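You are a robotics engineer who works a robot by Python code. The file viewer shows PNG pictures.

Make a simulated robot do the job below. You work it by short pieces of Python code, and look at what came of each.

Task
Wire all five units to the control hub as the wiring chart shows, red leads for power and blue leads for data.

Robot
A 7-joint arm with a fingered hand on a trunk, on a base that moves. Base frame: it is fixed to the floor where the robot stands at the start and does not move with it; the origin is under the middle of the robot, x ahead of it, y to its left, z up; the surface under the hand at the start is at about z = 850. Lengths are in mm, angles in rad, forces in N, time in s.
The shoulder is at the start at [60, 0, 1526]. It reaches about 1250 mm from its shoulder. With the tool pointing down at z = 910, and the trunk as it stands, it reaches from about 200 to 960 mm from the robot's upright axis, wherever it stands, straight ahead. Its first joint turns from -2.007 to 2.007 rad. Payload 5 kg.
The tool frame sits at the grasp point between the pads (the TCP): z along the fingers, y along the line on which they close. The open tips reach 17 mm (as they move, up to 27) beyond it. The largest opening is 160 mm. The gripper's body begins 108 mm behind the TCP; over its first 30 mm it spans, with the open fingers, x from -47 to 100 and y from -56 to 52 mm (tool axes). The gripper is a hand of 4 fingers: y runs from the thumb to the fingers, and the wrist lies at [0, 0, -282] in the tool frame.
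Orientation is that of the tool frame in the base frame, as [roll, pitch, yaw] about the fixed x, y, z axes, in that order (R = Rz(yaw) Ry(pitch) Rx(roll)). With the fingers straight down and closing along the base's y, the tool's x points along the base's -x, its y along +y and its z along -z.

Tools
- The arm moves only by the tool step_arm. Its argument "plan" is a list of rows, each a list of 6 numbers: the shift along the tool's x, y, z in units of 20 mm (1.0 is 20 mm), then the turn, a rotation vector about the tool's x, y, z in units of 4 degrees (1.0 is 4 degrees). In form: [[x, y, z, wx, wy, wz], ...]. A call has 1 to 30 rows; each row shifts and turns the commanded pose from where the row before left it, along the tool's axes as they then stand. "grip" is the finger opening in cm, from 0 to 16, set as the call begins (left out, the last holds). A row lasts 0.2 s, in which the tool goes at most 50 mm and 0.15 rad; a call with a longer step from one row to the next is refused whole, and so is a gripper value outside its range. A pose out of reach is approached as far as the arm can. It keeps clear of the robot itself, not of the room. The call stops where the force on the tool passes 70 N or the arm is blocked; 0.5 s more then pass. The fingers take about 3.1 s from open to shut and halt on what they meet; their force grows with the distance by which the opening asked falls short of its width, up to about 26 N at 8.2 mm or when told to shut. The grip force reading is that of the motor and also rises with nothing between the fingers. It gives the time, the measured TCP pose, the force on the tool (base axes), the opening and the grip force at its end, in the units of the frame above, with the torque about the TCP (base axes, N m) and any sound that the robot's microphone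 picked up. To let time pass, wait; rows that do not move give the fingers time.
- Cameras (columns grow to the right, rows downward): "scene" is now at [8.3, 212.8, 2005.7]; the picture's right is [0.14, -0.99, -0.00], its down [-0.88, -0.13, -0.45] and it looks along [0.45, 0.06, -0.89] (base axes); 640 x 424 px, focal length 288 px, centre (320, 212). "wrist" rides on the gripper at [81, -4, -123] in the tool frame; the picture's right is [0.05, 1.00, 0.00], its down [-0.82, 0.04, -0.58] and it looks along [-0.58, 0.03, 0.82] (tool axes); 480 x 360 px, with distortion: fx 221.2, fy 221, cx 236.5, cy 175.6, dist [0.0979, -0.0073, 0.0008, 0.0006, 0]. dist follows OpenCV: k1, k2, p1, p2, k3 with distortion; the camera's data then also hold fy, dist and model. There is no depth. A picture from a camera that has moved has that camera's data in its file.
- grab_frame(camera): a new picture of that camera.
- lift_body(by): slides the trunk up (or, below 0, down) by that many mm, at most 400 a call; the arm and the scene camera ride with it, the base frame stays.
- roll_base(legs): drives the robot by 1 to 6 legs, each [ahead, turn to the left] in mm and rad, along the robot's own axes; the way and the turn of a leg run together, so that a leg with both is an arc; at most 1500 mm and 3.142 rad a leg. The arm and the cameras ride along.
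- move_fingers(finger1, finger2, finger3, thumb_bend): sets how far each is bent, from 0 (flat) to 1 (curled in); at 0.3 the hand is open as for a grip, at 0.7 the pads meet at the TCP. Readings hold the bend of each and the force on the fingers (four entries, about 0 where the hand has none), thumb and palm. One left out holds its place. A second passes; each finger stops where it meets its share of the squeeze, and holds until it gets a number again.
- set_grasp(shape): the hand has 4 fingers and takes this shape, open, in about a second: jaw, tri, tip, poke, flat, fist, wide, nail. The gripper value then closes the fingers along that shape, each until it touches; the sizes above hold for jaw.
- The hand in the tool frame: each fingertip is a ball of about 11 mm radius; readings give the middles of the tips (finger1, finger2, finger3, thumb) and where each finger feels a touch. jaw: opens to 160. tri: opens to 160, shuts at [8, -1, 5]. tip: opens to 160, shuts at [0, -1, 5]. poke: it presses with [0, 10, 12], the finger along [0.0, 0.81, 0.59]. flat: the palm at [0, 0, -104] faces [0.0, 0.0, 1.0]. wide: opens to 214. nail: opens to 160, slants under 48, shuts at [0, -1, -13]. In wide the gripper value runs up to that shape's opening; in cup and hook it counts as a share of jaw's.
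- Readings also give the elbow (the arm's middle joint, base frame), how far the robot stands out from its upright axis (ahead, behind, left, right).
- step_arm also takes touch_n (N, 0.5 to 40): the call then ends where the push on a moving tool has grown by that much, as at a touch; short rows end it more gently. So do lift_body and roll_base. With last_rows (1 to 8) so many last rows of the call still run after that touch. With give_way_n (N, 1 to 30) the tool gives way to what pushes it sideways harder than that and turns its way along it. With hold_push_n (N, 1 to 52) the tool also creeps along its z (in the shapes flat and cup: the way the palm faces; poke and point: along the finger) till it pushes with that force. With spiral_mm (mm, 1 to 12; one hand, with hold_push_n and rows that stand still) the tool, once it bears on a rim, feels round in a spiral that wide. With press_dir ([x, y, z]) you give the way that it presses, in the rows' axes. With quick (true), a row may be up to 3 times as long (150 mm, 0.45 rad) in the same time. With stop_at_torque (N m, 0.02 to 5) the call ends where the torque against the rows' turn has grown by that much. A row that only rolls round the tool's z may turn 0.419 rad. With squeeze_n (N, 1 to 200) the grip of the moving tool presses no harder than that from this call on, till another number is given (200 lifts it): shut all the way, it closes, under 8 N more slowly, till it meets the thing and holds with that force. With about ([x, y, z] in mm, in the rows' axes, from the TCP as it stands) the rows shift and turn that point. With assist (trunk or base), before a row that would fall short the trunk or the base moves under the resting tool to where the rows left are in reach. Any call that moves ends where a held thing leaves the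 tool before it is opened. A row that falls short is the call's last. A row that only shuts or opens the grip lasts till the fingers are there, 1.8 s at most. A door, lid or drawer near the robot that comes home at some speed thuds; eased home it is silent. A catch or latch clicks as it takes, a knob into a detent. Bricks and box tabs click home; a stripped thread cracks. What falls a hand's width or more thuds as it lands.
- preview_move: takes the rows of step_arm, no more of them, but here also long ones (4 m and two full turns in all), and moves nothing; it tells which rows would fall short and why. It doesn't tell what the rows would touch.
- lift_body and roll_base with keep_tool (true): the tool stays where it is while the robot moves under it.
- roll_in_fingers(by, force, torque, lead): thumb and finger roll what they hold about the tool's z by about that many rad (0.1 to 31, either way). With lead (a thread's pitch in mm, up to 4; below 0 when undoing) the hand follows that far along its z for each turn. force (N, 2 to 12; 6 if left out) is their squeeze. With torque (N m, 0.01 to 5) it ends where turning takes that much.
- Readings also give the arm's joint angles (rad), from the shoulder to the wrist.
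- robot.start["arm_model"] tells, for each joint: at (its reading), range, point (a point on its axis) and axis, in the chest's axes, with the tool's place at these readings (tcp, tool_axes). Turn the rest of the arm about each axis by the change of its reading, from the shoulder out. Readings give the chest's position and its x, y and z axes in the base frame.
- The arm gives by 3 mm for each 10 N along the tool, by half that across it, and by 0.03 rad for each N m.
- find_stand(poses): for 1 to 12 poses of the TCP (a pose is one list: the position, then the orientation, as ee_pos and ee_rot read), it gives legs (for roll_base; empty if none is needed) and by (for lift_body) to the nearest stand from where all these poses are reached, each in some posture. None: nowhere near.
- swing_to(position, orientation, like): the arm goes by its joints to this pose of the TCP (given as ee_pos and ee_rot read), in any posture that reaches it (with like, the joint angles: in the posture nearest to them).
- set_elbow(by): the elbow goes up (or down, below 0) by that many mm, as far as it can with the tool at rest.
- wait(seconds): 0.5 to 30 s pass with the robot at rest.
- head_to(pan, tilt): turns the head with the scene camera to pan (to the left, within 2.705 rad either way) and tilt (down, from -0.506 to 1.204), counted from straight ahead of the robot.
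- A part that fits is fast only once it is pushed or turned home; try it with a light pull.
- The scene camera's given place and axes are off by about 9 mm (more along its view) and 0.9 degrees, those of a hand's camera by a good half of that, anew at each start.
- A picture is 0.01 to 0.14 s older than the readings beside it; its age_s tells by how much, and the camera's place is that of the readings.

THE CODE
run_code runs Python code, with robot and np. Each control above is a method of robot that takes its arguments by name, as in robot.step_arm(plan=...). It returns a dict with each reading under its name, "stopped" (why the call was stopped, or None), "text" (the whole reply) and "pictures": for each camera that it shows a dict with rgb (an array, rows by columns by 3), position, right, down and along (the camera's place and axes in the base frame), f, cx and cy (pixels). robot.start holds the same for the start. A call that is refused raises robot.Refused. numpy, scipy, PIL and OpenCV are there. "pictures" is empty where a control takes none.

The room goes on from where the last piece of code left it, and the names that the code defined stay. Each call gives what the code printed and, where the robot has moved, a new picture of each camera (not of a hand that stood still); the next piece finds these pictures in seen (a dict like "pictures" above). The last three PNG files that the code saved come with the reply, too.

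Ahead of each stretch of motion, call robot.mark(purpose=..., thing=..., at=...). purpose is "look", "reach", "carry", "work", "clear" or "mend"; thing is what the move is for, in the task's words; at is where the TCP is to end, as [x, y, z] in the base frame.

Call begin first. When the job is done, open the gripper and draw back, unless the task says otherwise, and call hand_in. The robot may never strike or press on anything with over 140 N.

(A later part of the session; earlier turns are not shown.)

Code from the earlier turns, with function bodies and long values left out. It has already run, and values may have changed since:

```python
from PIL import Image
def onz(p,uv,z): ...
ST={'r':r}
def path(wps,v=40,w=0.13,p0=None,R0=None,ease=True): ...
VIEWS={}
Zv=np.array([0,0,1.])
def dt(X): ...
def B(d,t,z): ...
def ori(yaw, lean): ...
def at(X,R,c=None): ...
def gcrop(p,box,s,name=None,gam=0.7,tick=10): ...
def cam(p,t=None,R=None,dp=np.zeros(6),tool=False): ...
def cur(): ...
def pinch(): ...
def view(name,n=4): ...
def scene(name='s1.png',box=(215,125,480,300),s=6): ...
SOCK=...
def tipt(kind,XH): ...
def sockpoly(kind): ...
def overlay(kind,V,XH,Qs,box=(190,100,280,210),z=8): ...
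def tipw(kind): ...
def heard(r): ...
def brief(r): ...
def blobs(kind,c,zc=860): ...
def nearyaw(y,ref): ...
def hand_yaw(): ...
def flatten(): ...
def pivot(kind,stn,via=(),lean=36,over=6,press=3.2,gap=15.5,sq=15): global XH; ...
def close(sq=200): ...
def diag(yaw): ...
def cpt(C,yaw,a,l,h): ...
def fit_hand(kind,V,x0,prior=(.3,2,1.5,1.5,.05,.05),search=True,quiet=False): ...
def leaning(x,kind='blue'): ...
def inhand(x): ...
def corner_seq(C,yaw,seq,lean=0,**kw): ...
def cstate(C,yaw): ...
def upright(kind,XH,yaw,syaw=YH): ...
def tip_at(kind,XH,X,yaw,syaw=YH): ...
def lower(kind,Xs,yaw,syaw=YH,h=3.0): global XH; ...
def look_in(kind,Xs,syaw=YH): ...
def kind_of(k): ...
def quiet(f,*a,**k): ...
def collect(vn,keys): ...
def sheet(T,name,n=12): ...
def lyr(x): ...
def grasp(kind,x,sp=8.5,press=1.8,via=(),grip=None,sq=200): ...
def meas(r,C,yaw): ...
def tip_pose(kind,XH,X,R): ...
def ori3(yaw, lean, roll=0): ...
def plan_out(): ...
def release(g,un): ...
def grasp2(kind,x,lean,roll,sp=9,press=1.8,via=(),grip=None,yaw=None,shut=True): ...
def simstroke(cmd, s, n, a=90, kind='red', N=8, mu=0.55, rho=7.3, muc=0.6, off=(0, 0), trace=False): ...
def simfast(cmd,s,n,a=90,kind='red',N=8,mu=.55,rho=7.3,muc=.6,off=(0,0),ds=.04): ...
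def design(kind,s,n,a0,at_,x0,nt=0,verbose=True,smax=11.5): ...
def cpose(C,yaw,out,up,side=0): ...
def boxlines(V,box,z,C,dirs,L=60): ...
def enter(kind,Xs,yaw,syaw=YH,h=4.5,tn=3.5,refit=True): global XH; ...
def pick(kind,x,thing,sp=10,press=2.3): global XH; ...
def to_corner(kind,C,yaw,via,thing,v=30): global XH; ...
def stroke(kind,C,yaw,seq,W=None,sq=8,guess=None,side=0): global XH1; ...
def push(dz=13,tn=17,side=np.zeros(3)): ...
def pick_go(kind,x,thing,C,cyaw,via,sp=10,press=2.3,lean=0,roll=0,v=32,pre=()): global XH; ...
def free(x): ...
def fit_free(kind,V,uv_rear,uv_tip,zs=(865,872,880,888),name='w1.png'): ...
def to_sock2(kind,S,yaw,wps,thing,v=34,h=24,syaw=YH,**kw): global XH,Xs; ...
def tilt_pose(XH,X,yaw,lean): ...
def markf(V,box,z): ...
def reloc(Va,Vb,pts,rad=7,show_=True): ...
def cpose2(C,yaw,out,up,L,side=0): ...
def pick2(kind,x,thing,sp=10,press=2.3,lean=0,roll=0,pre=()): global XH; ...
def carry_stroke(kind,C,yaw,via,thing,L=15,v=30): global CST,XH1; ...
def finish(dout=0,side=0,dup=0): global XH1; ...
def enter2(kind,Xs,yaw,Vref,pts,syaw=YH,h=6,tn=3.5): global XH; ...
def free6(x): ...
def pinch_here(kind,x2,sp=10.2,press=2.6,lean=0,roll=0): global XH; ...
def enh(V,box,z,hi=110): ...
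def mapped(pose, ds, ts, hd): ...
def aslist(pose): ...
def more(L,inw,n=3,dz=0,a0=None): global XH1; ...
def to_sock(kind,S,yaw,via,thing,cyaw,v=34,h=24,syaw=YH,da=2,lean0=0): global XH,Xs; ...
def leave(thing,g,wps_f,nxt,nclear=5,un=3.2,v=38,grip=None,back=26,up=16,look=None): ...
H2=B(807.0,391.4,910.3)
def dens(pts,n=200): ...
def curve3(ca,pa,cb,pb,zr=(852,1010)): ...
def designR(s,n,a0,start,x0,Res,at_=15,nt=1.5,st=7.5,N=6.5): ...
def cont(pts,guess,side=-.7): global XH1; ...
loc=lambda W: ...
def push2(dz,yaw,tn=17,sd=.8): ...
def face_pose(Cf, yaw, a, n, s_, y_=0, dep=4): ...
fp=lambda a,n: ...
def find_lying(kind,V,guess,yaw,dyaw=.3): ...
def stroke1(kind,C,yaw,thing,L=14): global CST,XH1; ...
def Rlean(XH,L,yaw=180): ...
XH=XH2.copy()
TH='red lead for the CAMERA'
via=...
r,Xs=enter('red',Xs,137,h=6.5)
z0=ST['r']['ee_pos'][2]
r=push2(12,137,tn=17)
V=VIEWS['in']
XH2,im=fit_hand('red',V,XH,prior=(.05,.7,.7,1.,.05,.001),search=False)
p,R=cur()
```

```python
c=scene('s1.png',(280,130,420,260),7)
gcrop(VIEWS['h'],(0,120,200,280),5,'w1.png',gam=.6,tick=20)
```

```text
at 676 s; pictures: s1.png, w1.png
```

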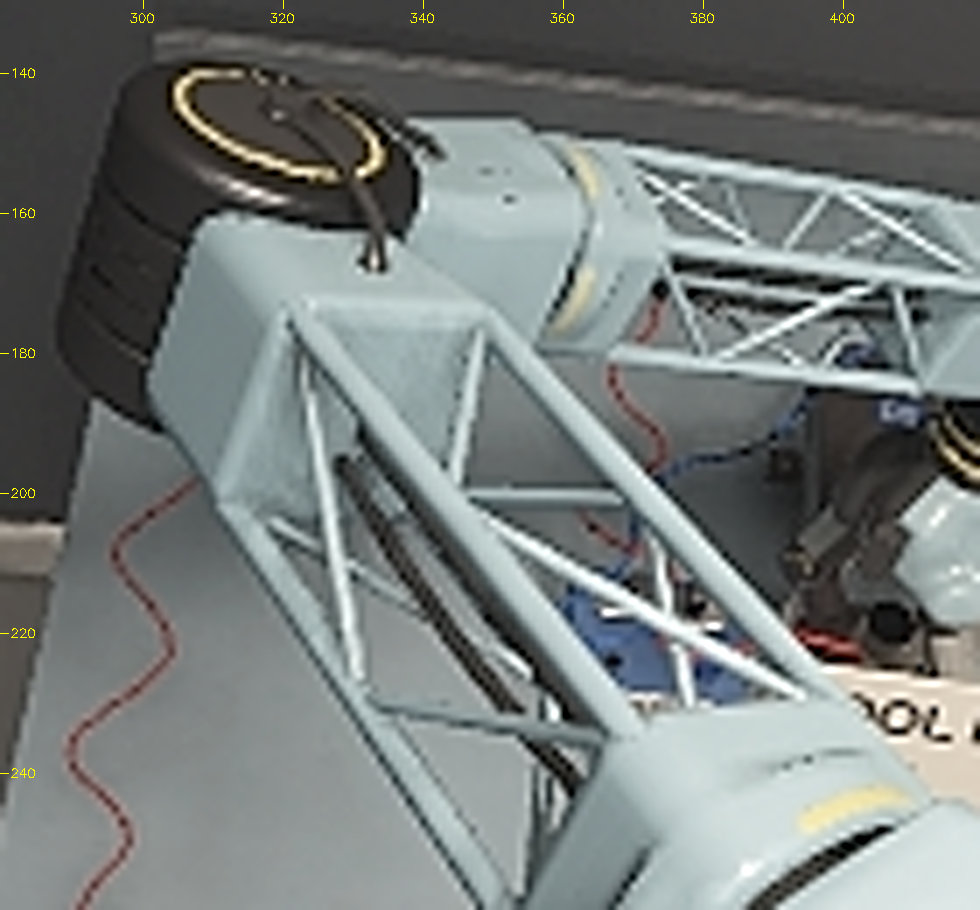

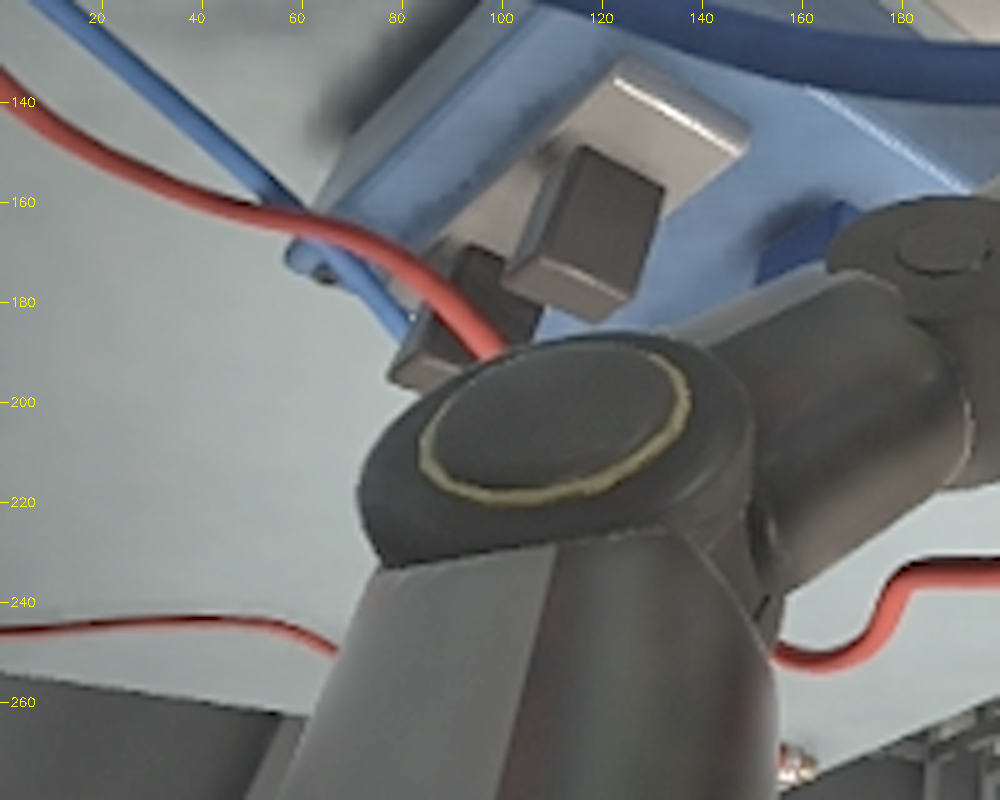

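```python
Bt=dt(onz(c,np.array([374,171.]),858)); print(Bt,dt(onz(c,np.array([372.5,176.]),855)))
gs=Bt[:2]+[15,-2]
wps=[at(B(590,385,1040),ori(139,12)),at(B(690,460,1075),ori(158,5)),at(B(gs[0]-25,gs[1],1000),ori(174,0)),at(B(gs[0],gs[1],935),ori(176,0))]
P0=B(*pinch()); p,R=cur(); first=at(P0+Zv*(2.5+28)-R[:,2]*14,R)
t=robot.preview_move(plan=path([first]+wps,v=38)[0][:30])['text']; print(t[:200])
if t.startswith('every row'):
    r=leave(TH,2.3,wps,TH+', its other plug',un=2.5,back=14,up=28,v=38,grip=2.5,look=B(690,460,1075))
    if r:
        V=view('n'); print(blobs('red',cam(V)))
        gcrop(VIEWS['way'],(0,0,480,360),2,'w1.png',gam=.7,tick=40)
```

```text
[865.66 490.7  858.  ] [838.08 495.89 855.  ]
every row is in reach
fingertips at the last pose, as now bent (base frame): [[827.0, 536.0, 932.0], [788.0, 616.0, 931.0], [767.0, 530.0, 933.0], [786.0, 642.0, 934.0]]
stopped None | time_s 677.7 | force [-0.3, 0.7, 0.0] | mean force [0.18, 0.02, 1.39] | opening 23.6 | finger forces [0.1, 0.1, 0.0, 0.0, 0.1, 0.0] | 
stopped None | time_s 681.9 | force [0.0, 1.0, -0.4] | opening 24.8 | finger forces [0.0, 0.2, 0.0, 0.0, 0.0, 0.1] | 
[-0.637, 1.827, -1.274, 1.178, -1.44, -1.208, -2.1] [382.1, 766.0, 1390.9] [879.08 488.98 933.37]
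[array([872.33, 491.92, 860.  ]), array([454.38, 343.4 , 860.  ])]
at 682 s; pictures: scene, wrist, w1.png
```

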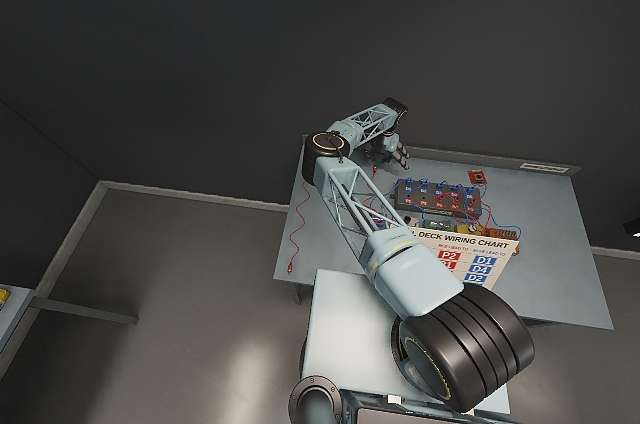

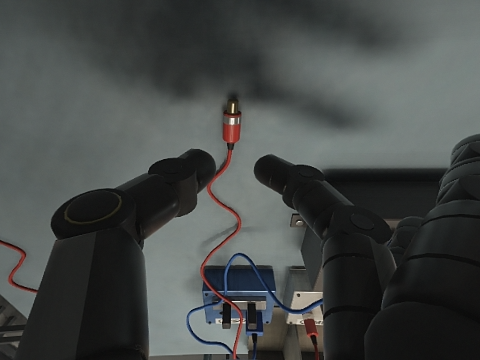

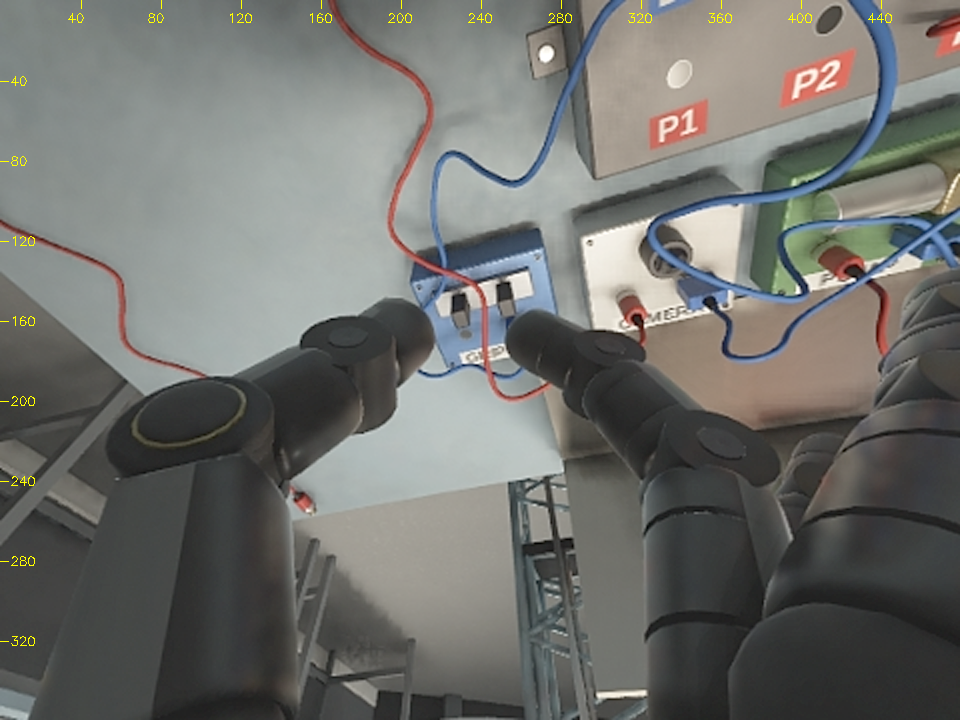

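```python
x,im=find_lying('red',V,np.array([872,492.]),-3); 
Cb=H2+ori(203,0)[:,1]*1.6; print(dt(Cb))
r=pick2('red',x,TH+', its other plug',sp=10.4,press=2.6)
if r: r=carry_stroke('red',Cb,203,[at(B(856,462,945),ori(187,5)),at(B(835,412,975),ori(200,12))],TH+', its other plug',L=14)
```

```text
lying red rear d=865.4 t=492.4 heading -3.7 dz 0.1 rms 0.07 res 0.21
[807.63 389.93 910.3 ]
at [877.05 491.17 870.69] [0.3, 0.2, 0.1]
lying red rear d=864.9 t=491.9 heading -4.0 dz -0.1 rms 0.07 res 0.16
corr [-1.82 -0.31  0.  ]
bench at [876.37 491.29 864.7 ] [None, None, None, [-3.6, -27.8, 19.5]] True
stopped None | time_s 686.4 | force [-0.2, 1.1, 2.6] | mean force [-0.09, 1.57, 4.15] | opening 13.8 | finger forces [0.0, 20.5, 0.0, 0.0, 23.7, 0.0] | touch [None, [0.3, 8.0, 7.9], None, [0.5, -8.6, 5.7]] | 
held 89.43826720134193 [10.59  4.98 -0.16] [-0.37 -0.  ]
stopped None | time_s 690.3 | force [2.6, 0.9, 5.7] | opening 12.7 | finger forces [0.0, 9.5, 0.0, 0.0, 8.5, 0.0] | touch [None, [-0.9, 6.7, 6.3], None, [-1.4, -8.6, 5.8]] | 
[-0.6, 14.9, 4.8] [0.6, -17.8, 3.8] [-0.56, 1.796, -1.171, 1.269, -1.576, -1.173, -2.695]
in hand a=63.2 s=9.8 n=3.3 y=-0.5 yaw=3.0 roll=-0.0 (sd a 0.7, res 0.14)
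at 690 s; pictures: scene, wrist, w0.png, w1.png
```

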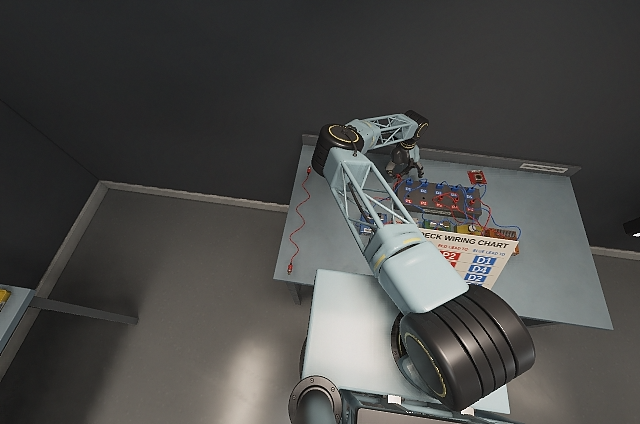

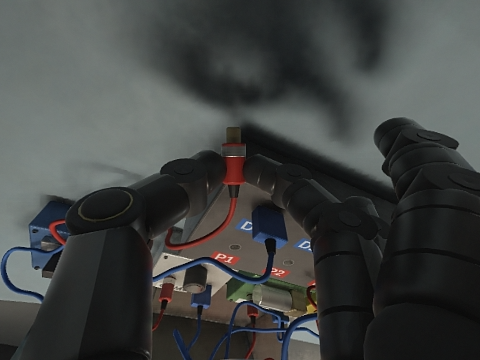

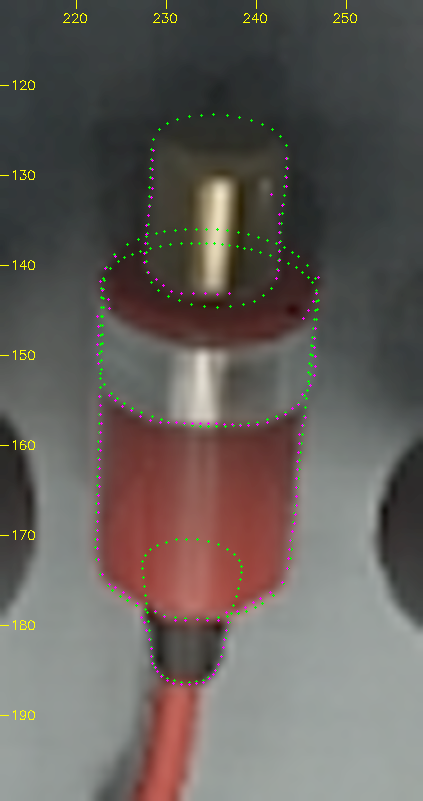

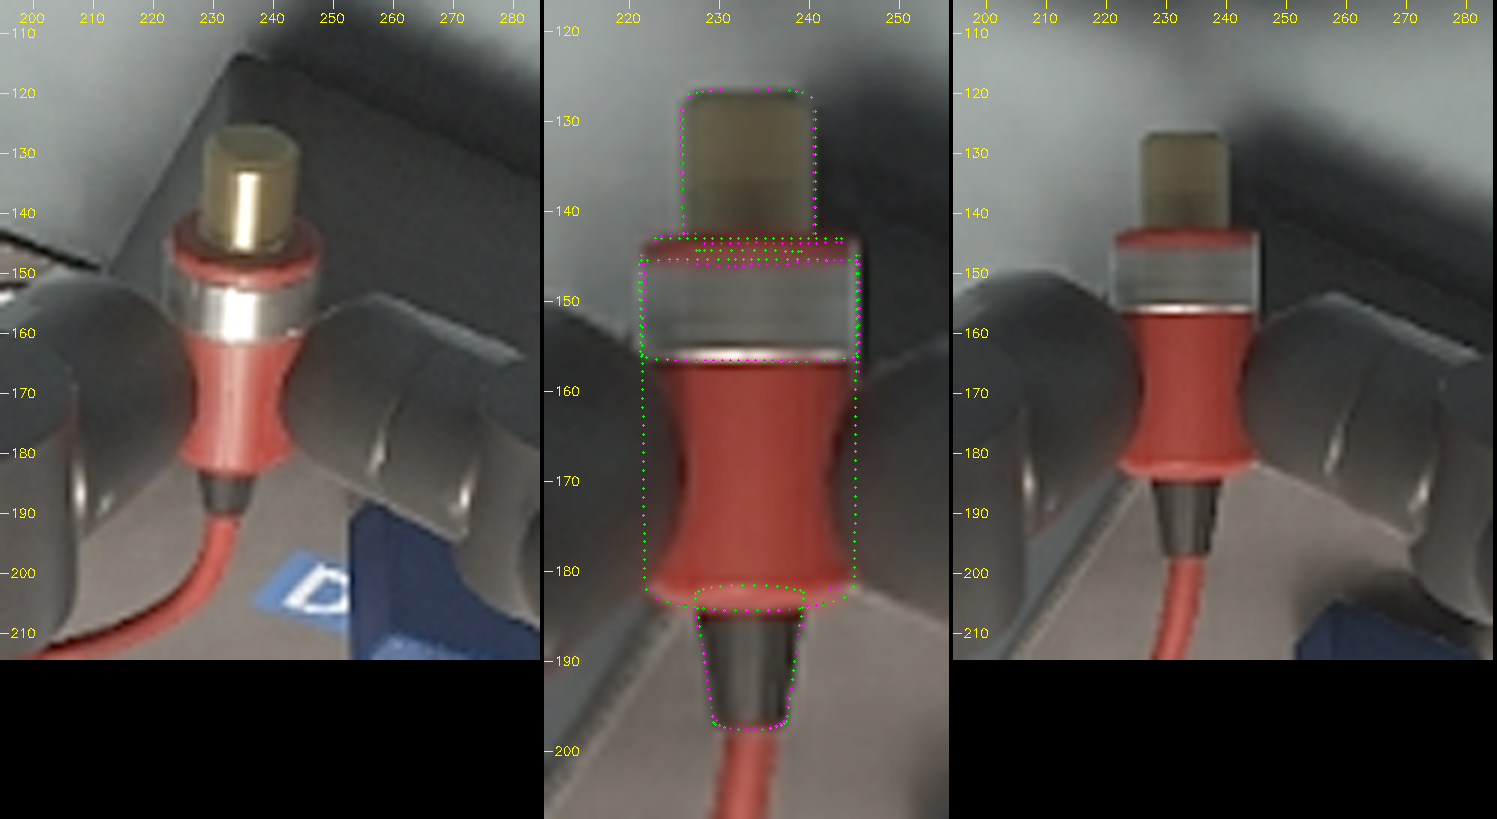

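```python
p,R=cur(); print(R.T@(H2-p), R.T@(H2-np.array(ST['r']['ee_pos'])))
r=finish(dout=-.3,side=-.3)
```

```text
[-10.56  -2.2   10.62] [-11.49  -3.6   12.68]
stopped None | time_s 691.6 | force [1.3, 0.5, 0.6] | opening 11.0 | finger forces [0.0, 5.0, 0.0, 0.0, 4.9, 0.1] | touch [None, [0.2, 7.0, 4.0], None, [0.5, -10.0, 2.6]] | 
measured P out 7.5 up -4.6 side -1.4
[0.6, 12.3, 5.5] [0.3, -17.2, 2.7]
in hand a=12.5 s=6.5 n=-1.4 y=-1.4 yaw=1.3 roll=0.0 (sd a 0.8, res 0.14)
at 692 s; pictures: scene, wrist, w1.png
```

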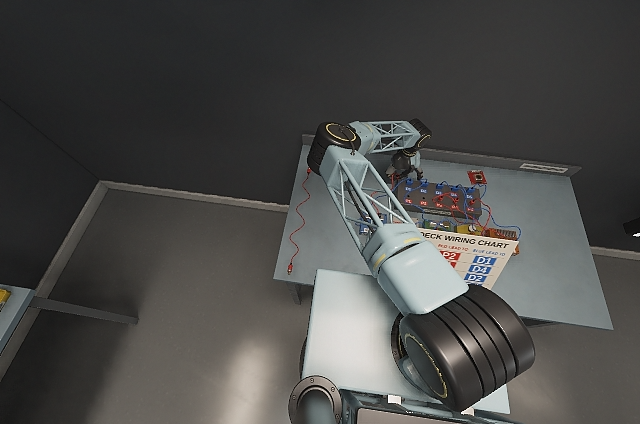

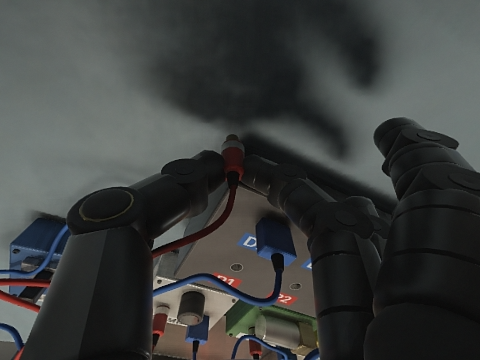

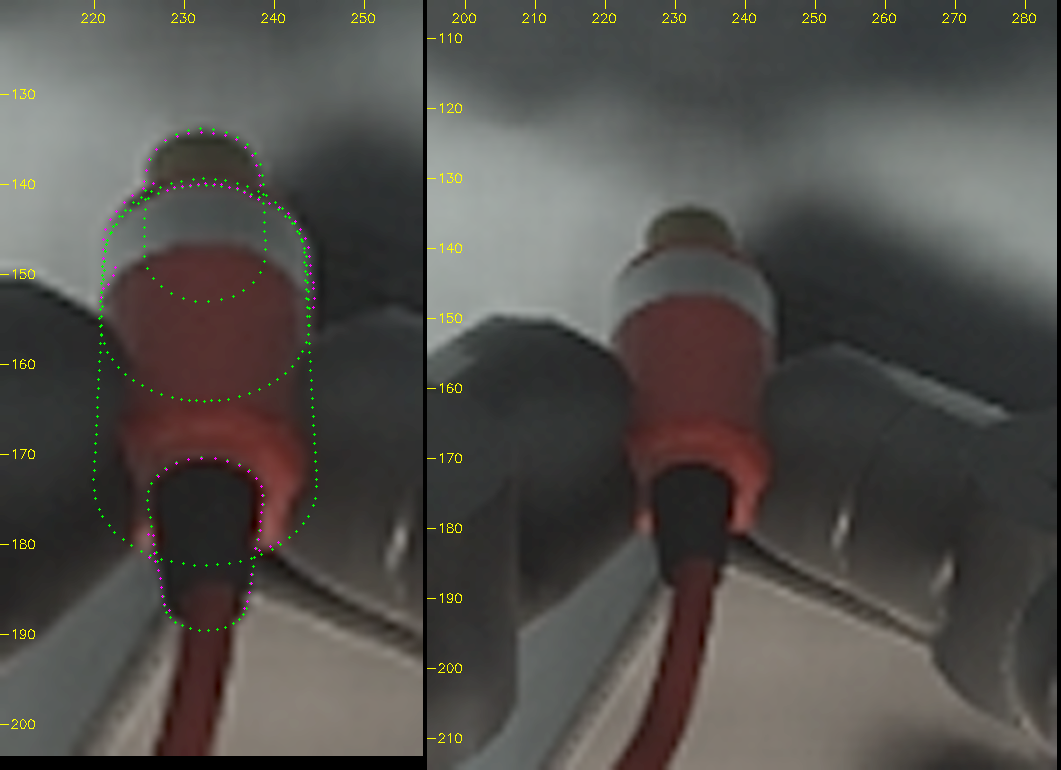

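```python
c=scene('s1.png',(340,150,450,250),8)
gcrop(VIEWS['c2'],(0,160,330,360),4,'w1.png',gam=.55,tick=20)
```

```text
at 693 s; pictures: s1.png, w1.png
```

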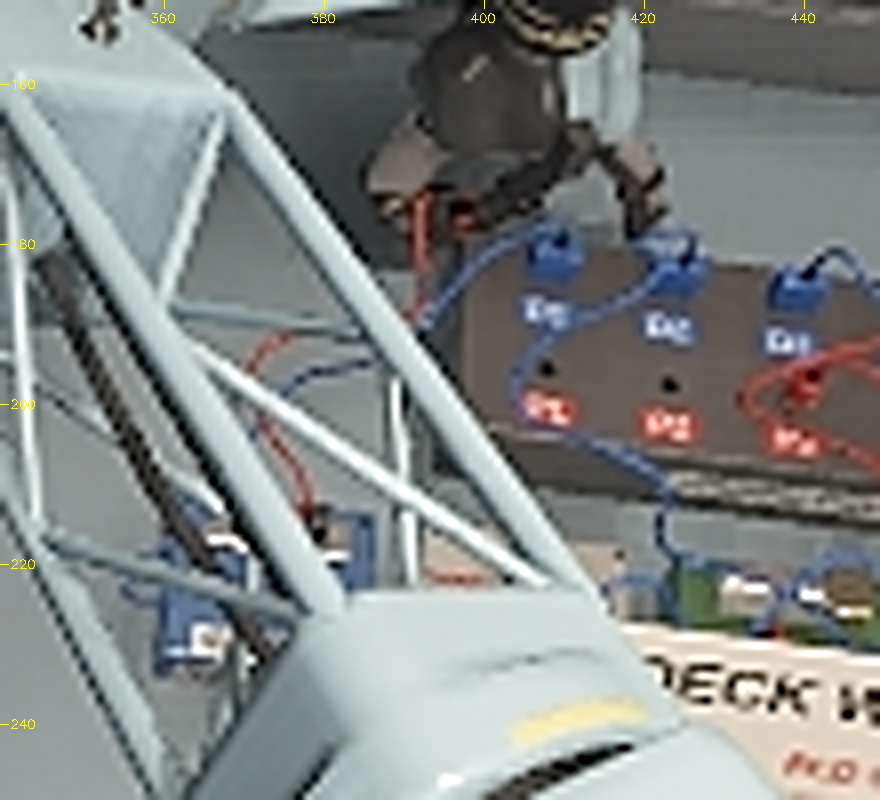

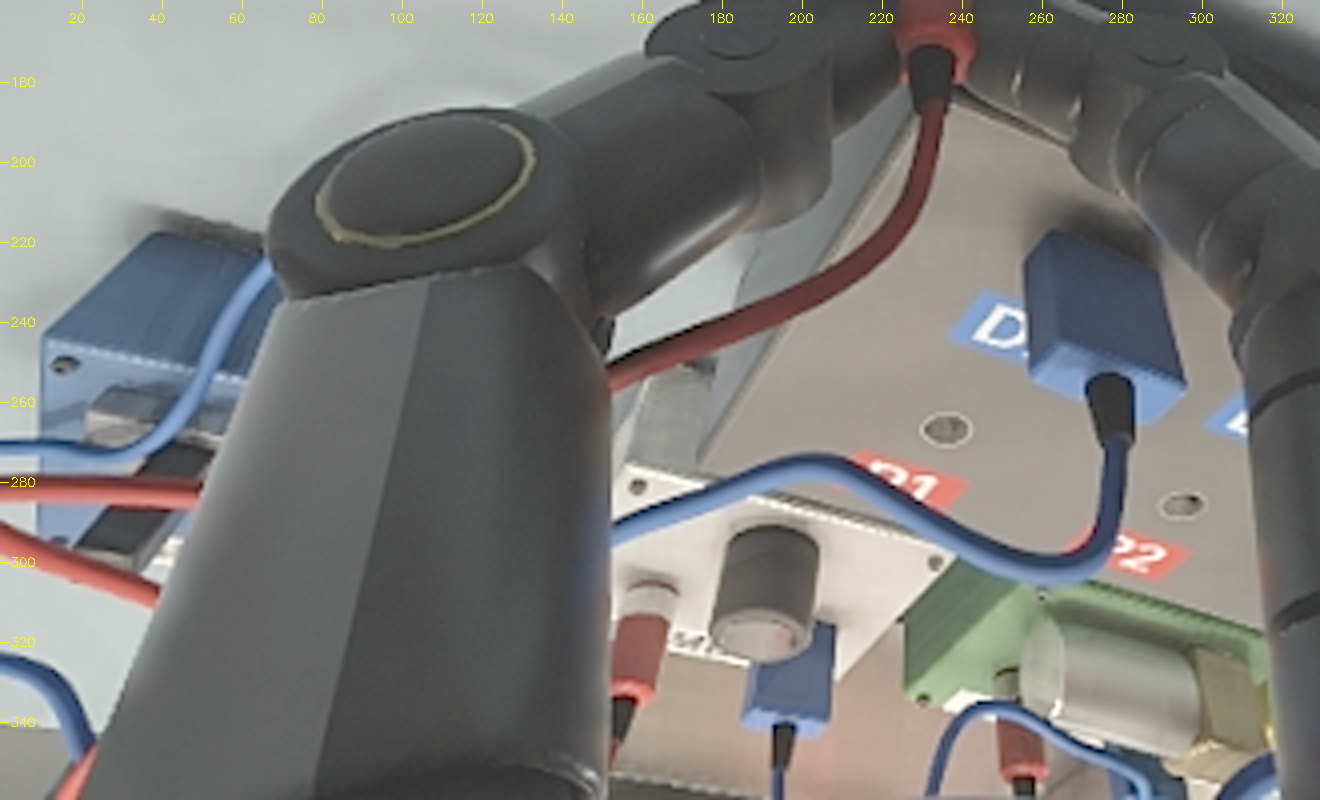

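```python
via=[at(B(818,398,1000),ori(194,6)),at(B(775,378,1052),ori(157,13)),at(B(737,357,1030),ori(127,16)),at(B(727,350,990),ori(124,16))]
r=to_sock('red',SOCK['P1'],124,via,TH+', to P1 of the hub',203,v=36,da=4)
```

```text
stopped None | time_s 696.4 | force [0.1, 0.0, -0.3] | opening 7.2 | finger forces [0.1, 9.7, 0.1, 0.0, 10.4, 0.0] | touch [None, [1.1, 7.3, 4.2], None, [1.1, -9.2, 3.6]] | 
[[30.0, 91.4, 5.6], [0.6, 12.3, 5.5], [-29.1, 92.2, 5.3], [0.1, -16.3, 2.4]] [-0.463, 1.677, -1.1, 1.539, -1.529, -1.386, -1.695] [439.9, 710.0, 1454.3]
in hand a=13.3 s=6.0 n=-2.5 y=-0.5 yaw=3.4 roll=0.0 (sd a 0.7, res 0.20)
socket [719.92 345.78 910.3 ] off map [0.12 1.13] yaw -0.8 grow -0.31 n 56 score 3.1
at 697 s; pictures: scene, wrist, w1.png
```

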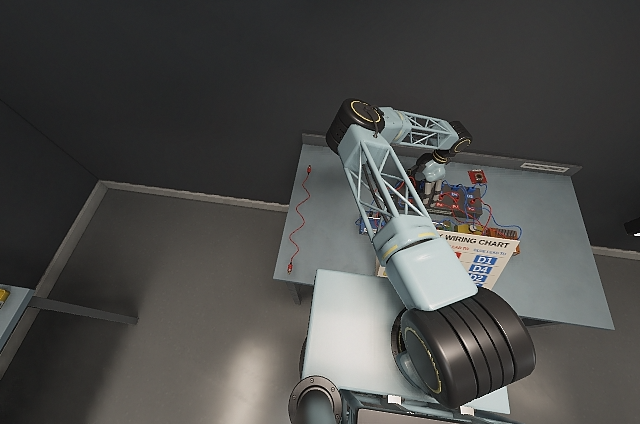

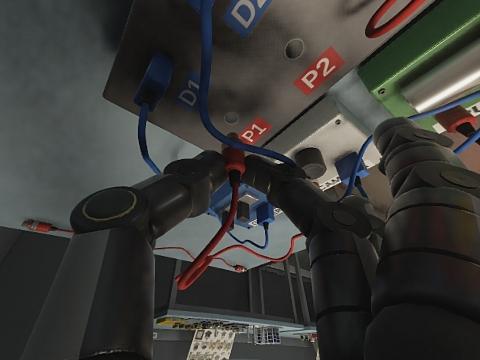

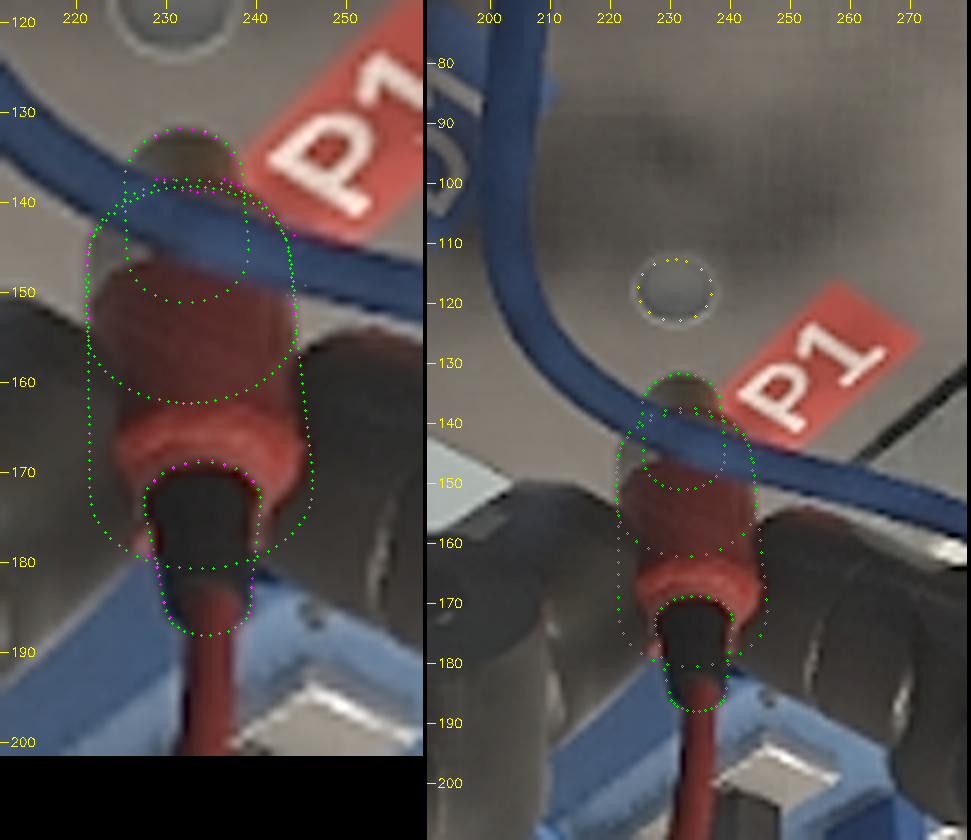

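```python
robot.mark(purpose='work',thing=TH+': plug into P1 of the hub',at=[float(v) for v in tip_at('red',XH,Xs-Zv*10,124)[0]])
Xs=.75*Xs+.25*SOCK['P1']
r,Xs=enter('red',Xs,124,h=6.5)
```

```text
in hand a=13.4 s=6.0 n=-2.6 y=-0.5 yaw=3.2 roll=0.0 (sd a 0.7, res 0.12)
socket [716.   350.07 910.3 ] off map [-3.89  4.57] yaw -0.8 grow 0.00 n 0 score 3.3
correction [ 0.    0.67 -4.7 ]
stopped stopped in row 4: the force on the tool changed by as much as was asked; the commanded pose now lies on the row's line, as far along as the tool got | time_s 699.3 | force [-0.4, 0.2, -0.1] | opening 7.3 | finger forces [0.0, 17.0, 0.1, 0.0, 17.5, 0.1] | touch [None, [0.2, 7.1, 5.0], None, [1.6, -8.3, 2.9]] | 
in hand a=13.3 s=6.1 n=-2.6 y=-0.5 yaw=3.2 roll=0.0 (sd a 1.0, res 0.11)
tip-socket [ 0.46  0.29 -3.61]
at 699 s; pictures: scene, wrist, w1.png
```

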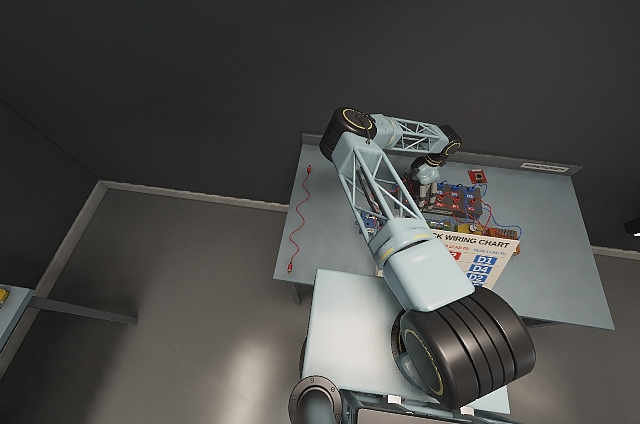

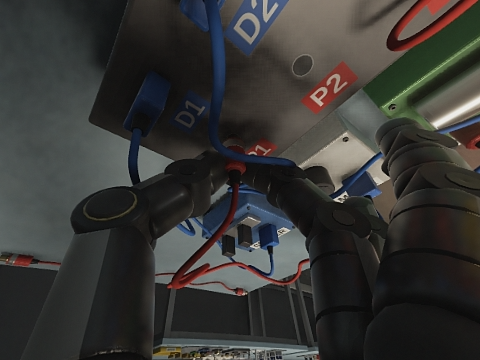

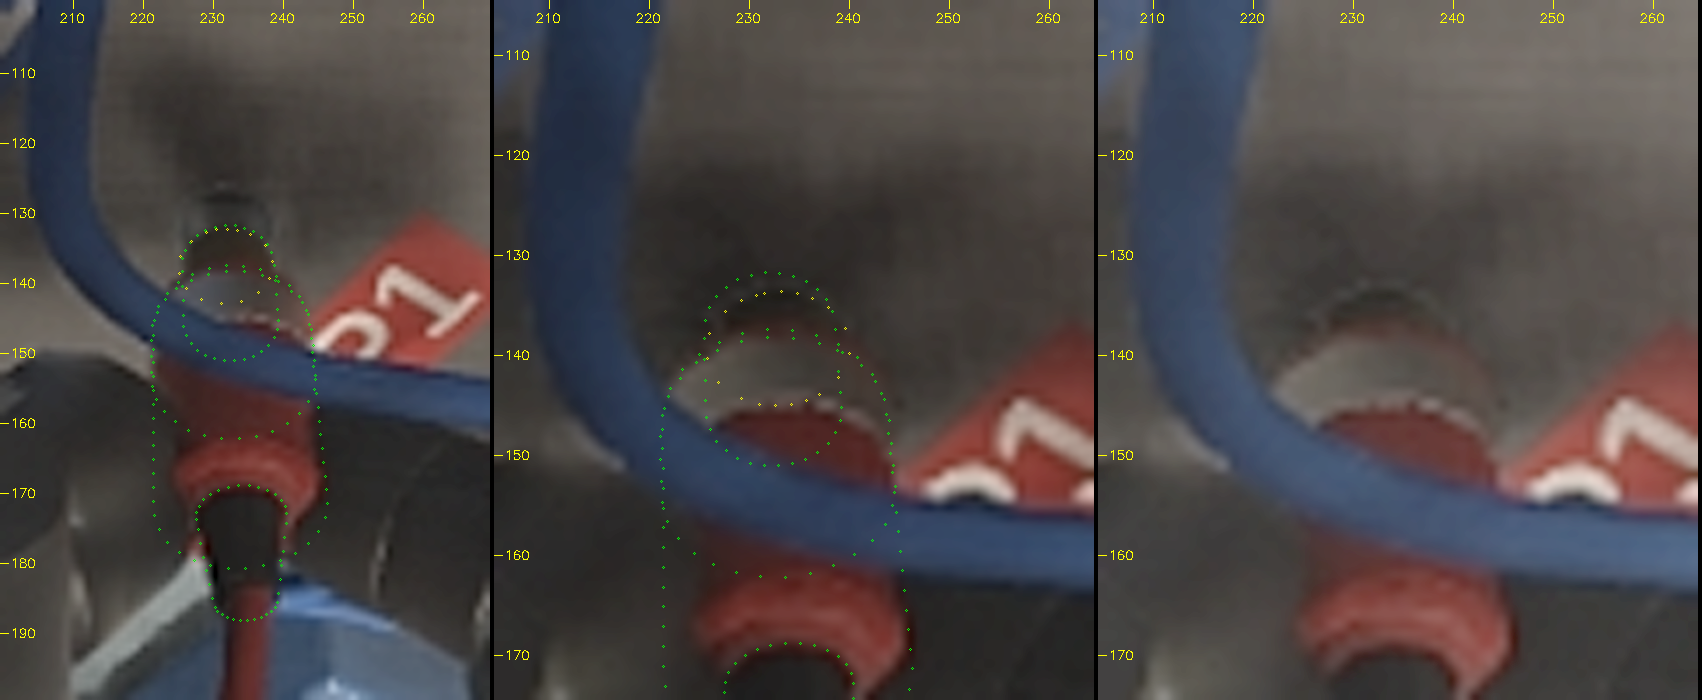

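```python
z0=ST['r']['ee_pos'][2]; r=push2(11.5,124,tn=17); print('sank',z0-r['ee_pos'][2])
V=VIEWS['in']; XH2,im=fit_hand('red',V,XH,prior=(.05,.7,.7,1.,.05,.001),search=False); p,R=cur(); print('tip-socket',dt(np.array(r['ee_pos'])+R@tipt('red',XH2)[0]-Xs))
```

```text
stopped None | time_s 700.7 | force [0.0, 1.1, 10.7] | opening 8.2 | finger forces [0.0, 22.8, 0.0, 0.0, 24.8, 0.1] | touch [None, [1.0, 8.3, 4.4], None, [1.6, -7.3, 3.6]] | 
['heard: snap']
[718.5  348.55 929.34] [718.46 348.49 931.79]
sank 7.899999999999977
in hand a=14.8 s=6.3 n=-2.5 y=0.4 yaw=4.2 roll=0.0 (sd a 1.1, res 0.09)
tip-socket [  0.15  -0.11 -10.59]
at 701 s; pictures: scene, wrist, w1.png
```

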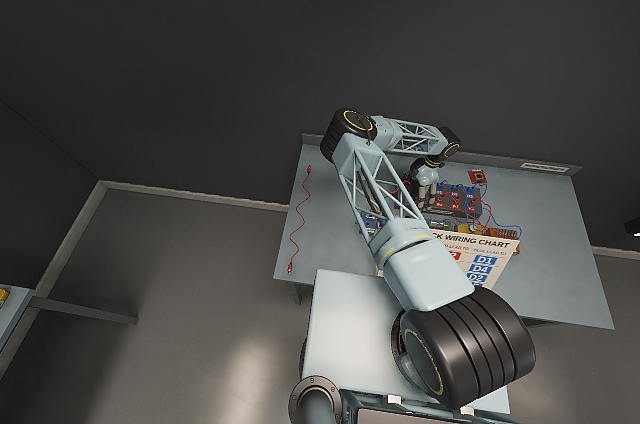

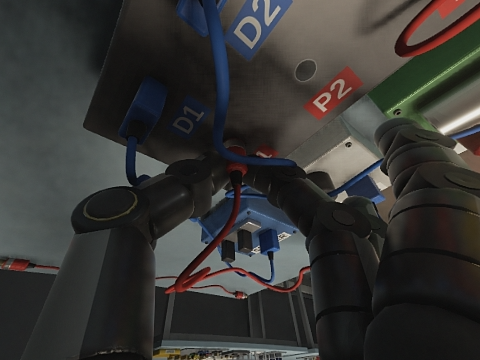

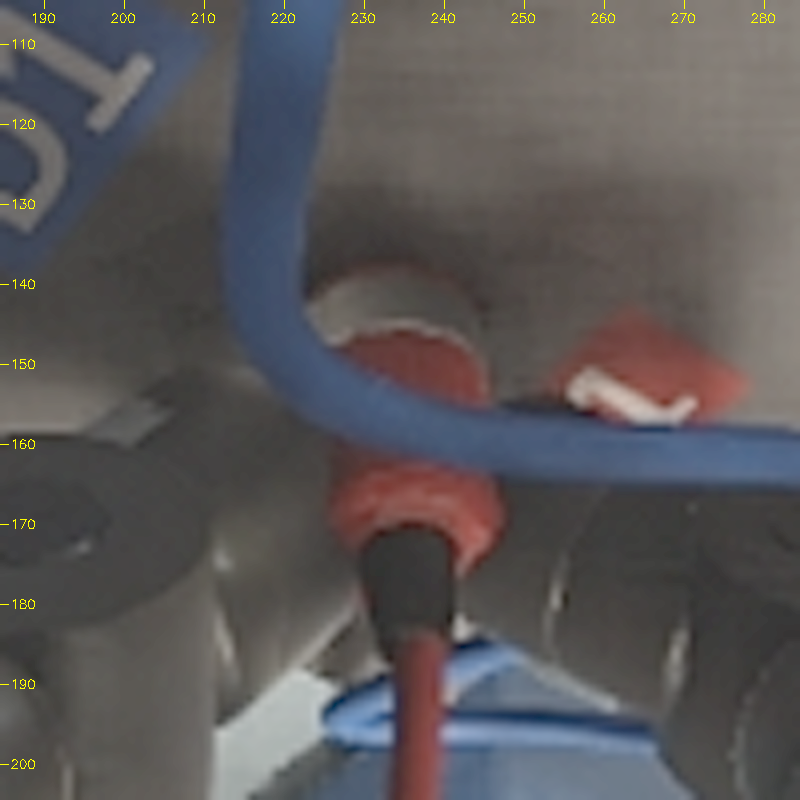

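```python
wps=[at(B(735,335,1050),ori(122,12)),at(B(665,490,1130),ori(88,3)),at(B(520,700,1075),ori(32,0)),at(B(372,803,975),ori(3,0)),at(B(352,806,918),ori(0,0))]
P0=B(*pinch()); p,R=cur(); first=at(P0+Zv*(2.5+28)-R[:,2]*14,R)
rows=path([first]+wps,v=42)[0]; t=robot.preview_move(plan=rows[:30])['text']; print(len(rows),t[:200])
if t.startswith('every row'):
    TH0=TH; TH='red lead for the GRIPPER'
    r=leave(TH0,2.3,wps,TH,un=2.8,back=14,up=28,v=42,grip=2.5,look=B(665,490,1130))
    if r:
        V=view('n'); x,im=find_lying('red',V,np.array([348,806.]),-180); Image.fromarray(im).save('w0.png')
        gcrop(VIEWS['way'],(0,0,480,360),2,'w1.png',gam=.7,tick=40)
        c=scene('s1.png',(345,160,470,255),8)
```

```text
23 every row is in reach
fingertips at the last pose, as now bent (base frame): [[170.0, 943.0, 915.0], [213.0, 865.0, 915.0], [230.0, 952.0, 915.0], [218.0, 841.0, 917.0]]
stopped None | time_s 702.3 | force [-0.7, 0.2, 0.6] | mean force [-0.21, 0.18, 1.03] | opening 24.7 | finger forces [0.0, 0.0, 0.1, 0.1, 0.0, 0.0] | 
stopped None | time_s 707.8 | force [-0.5, 1.0, 0.1] | opening 25.3 | finger forces [0.1, 0.0, 0.0, 0.0, 0.1, 0.0] | 
[-1.696, 1.487, -0.719, 2.101, -1.138, -0.808, 1.037] [-101.9, 935.7, 1533.0] [351.99 806.87 916.27]
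lying red rear d=361.1 t=805.8 heading -180.4 dz -0.2 rms 0.06 res 0.21
at 708 s; pictures: scene, wrist, w0.png, w1.png, s1.png
```

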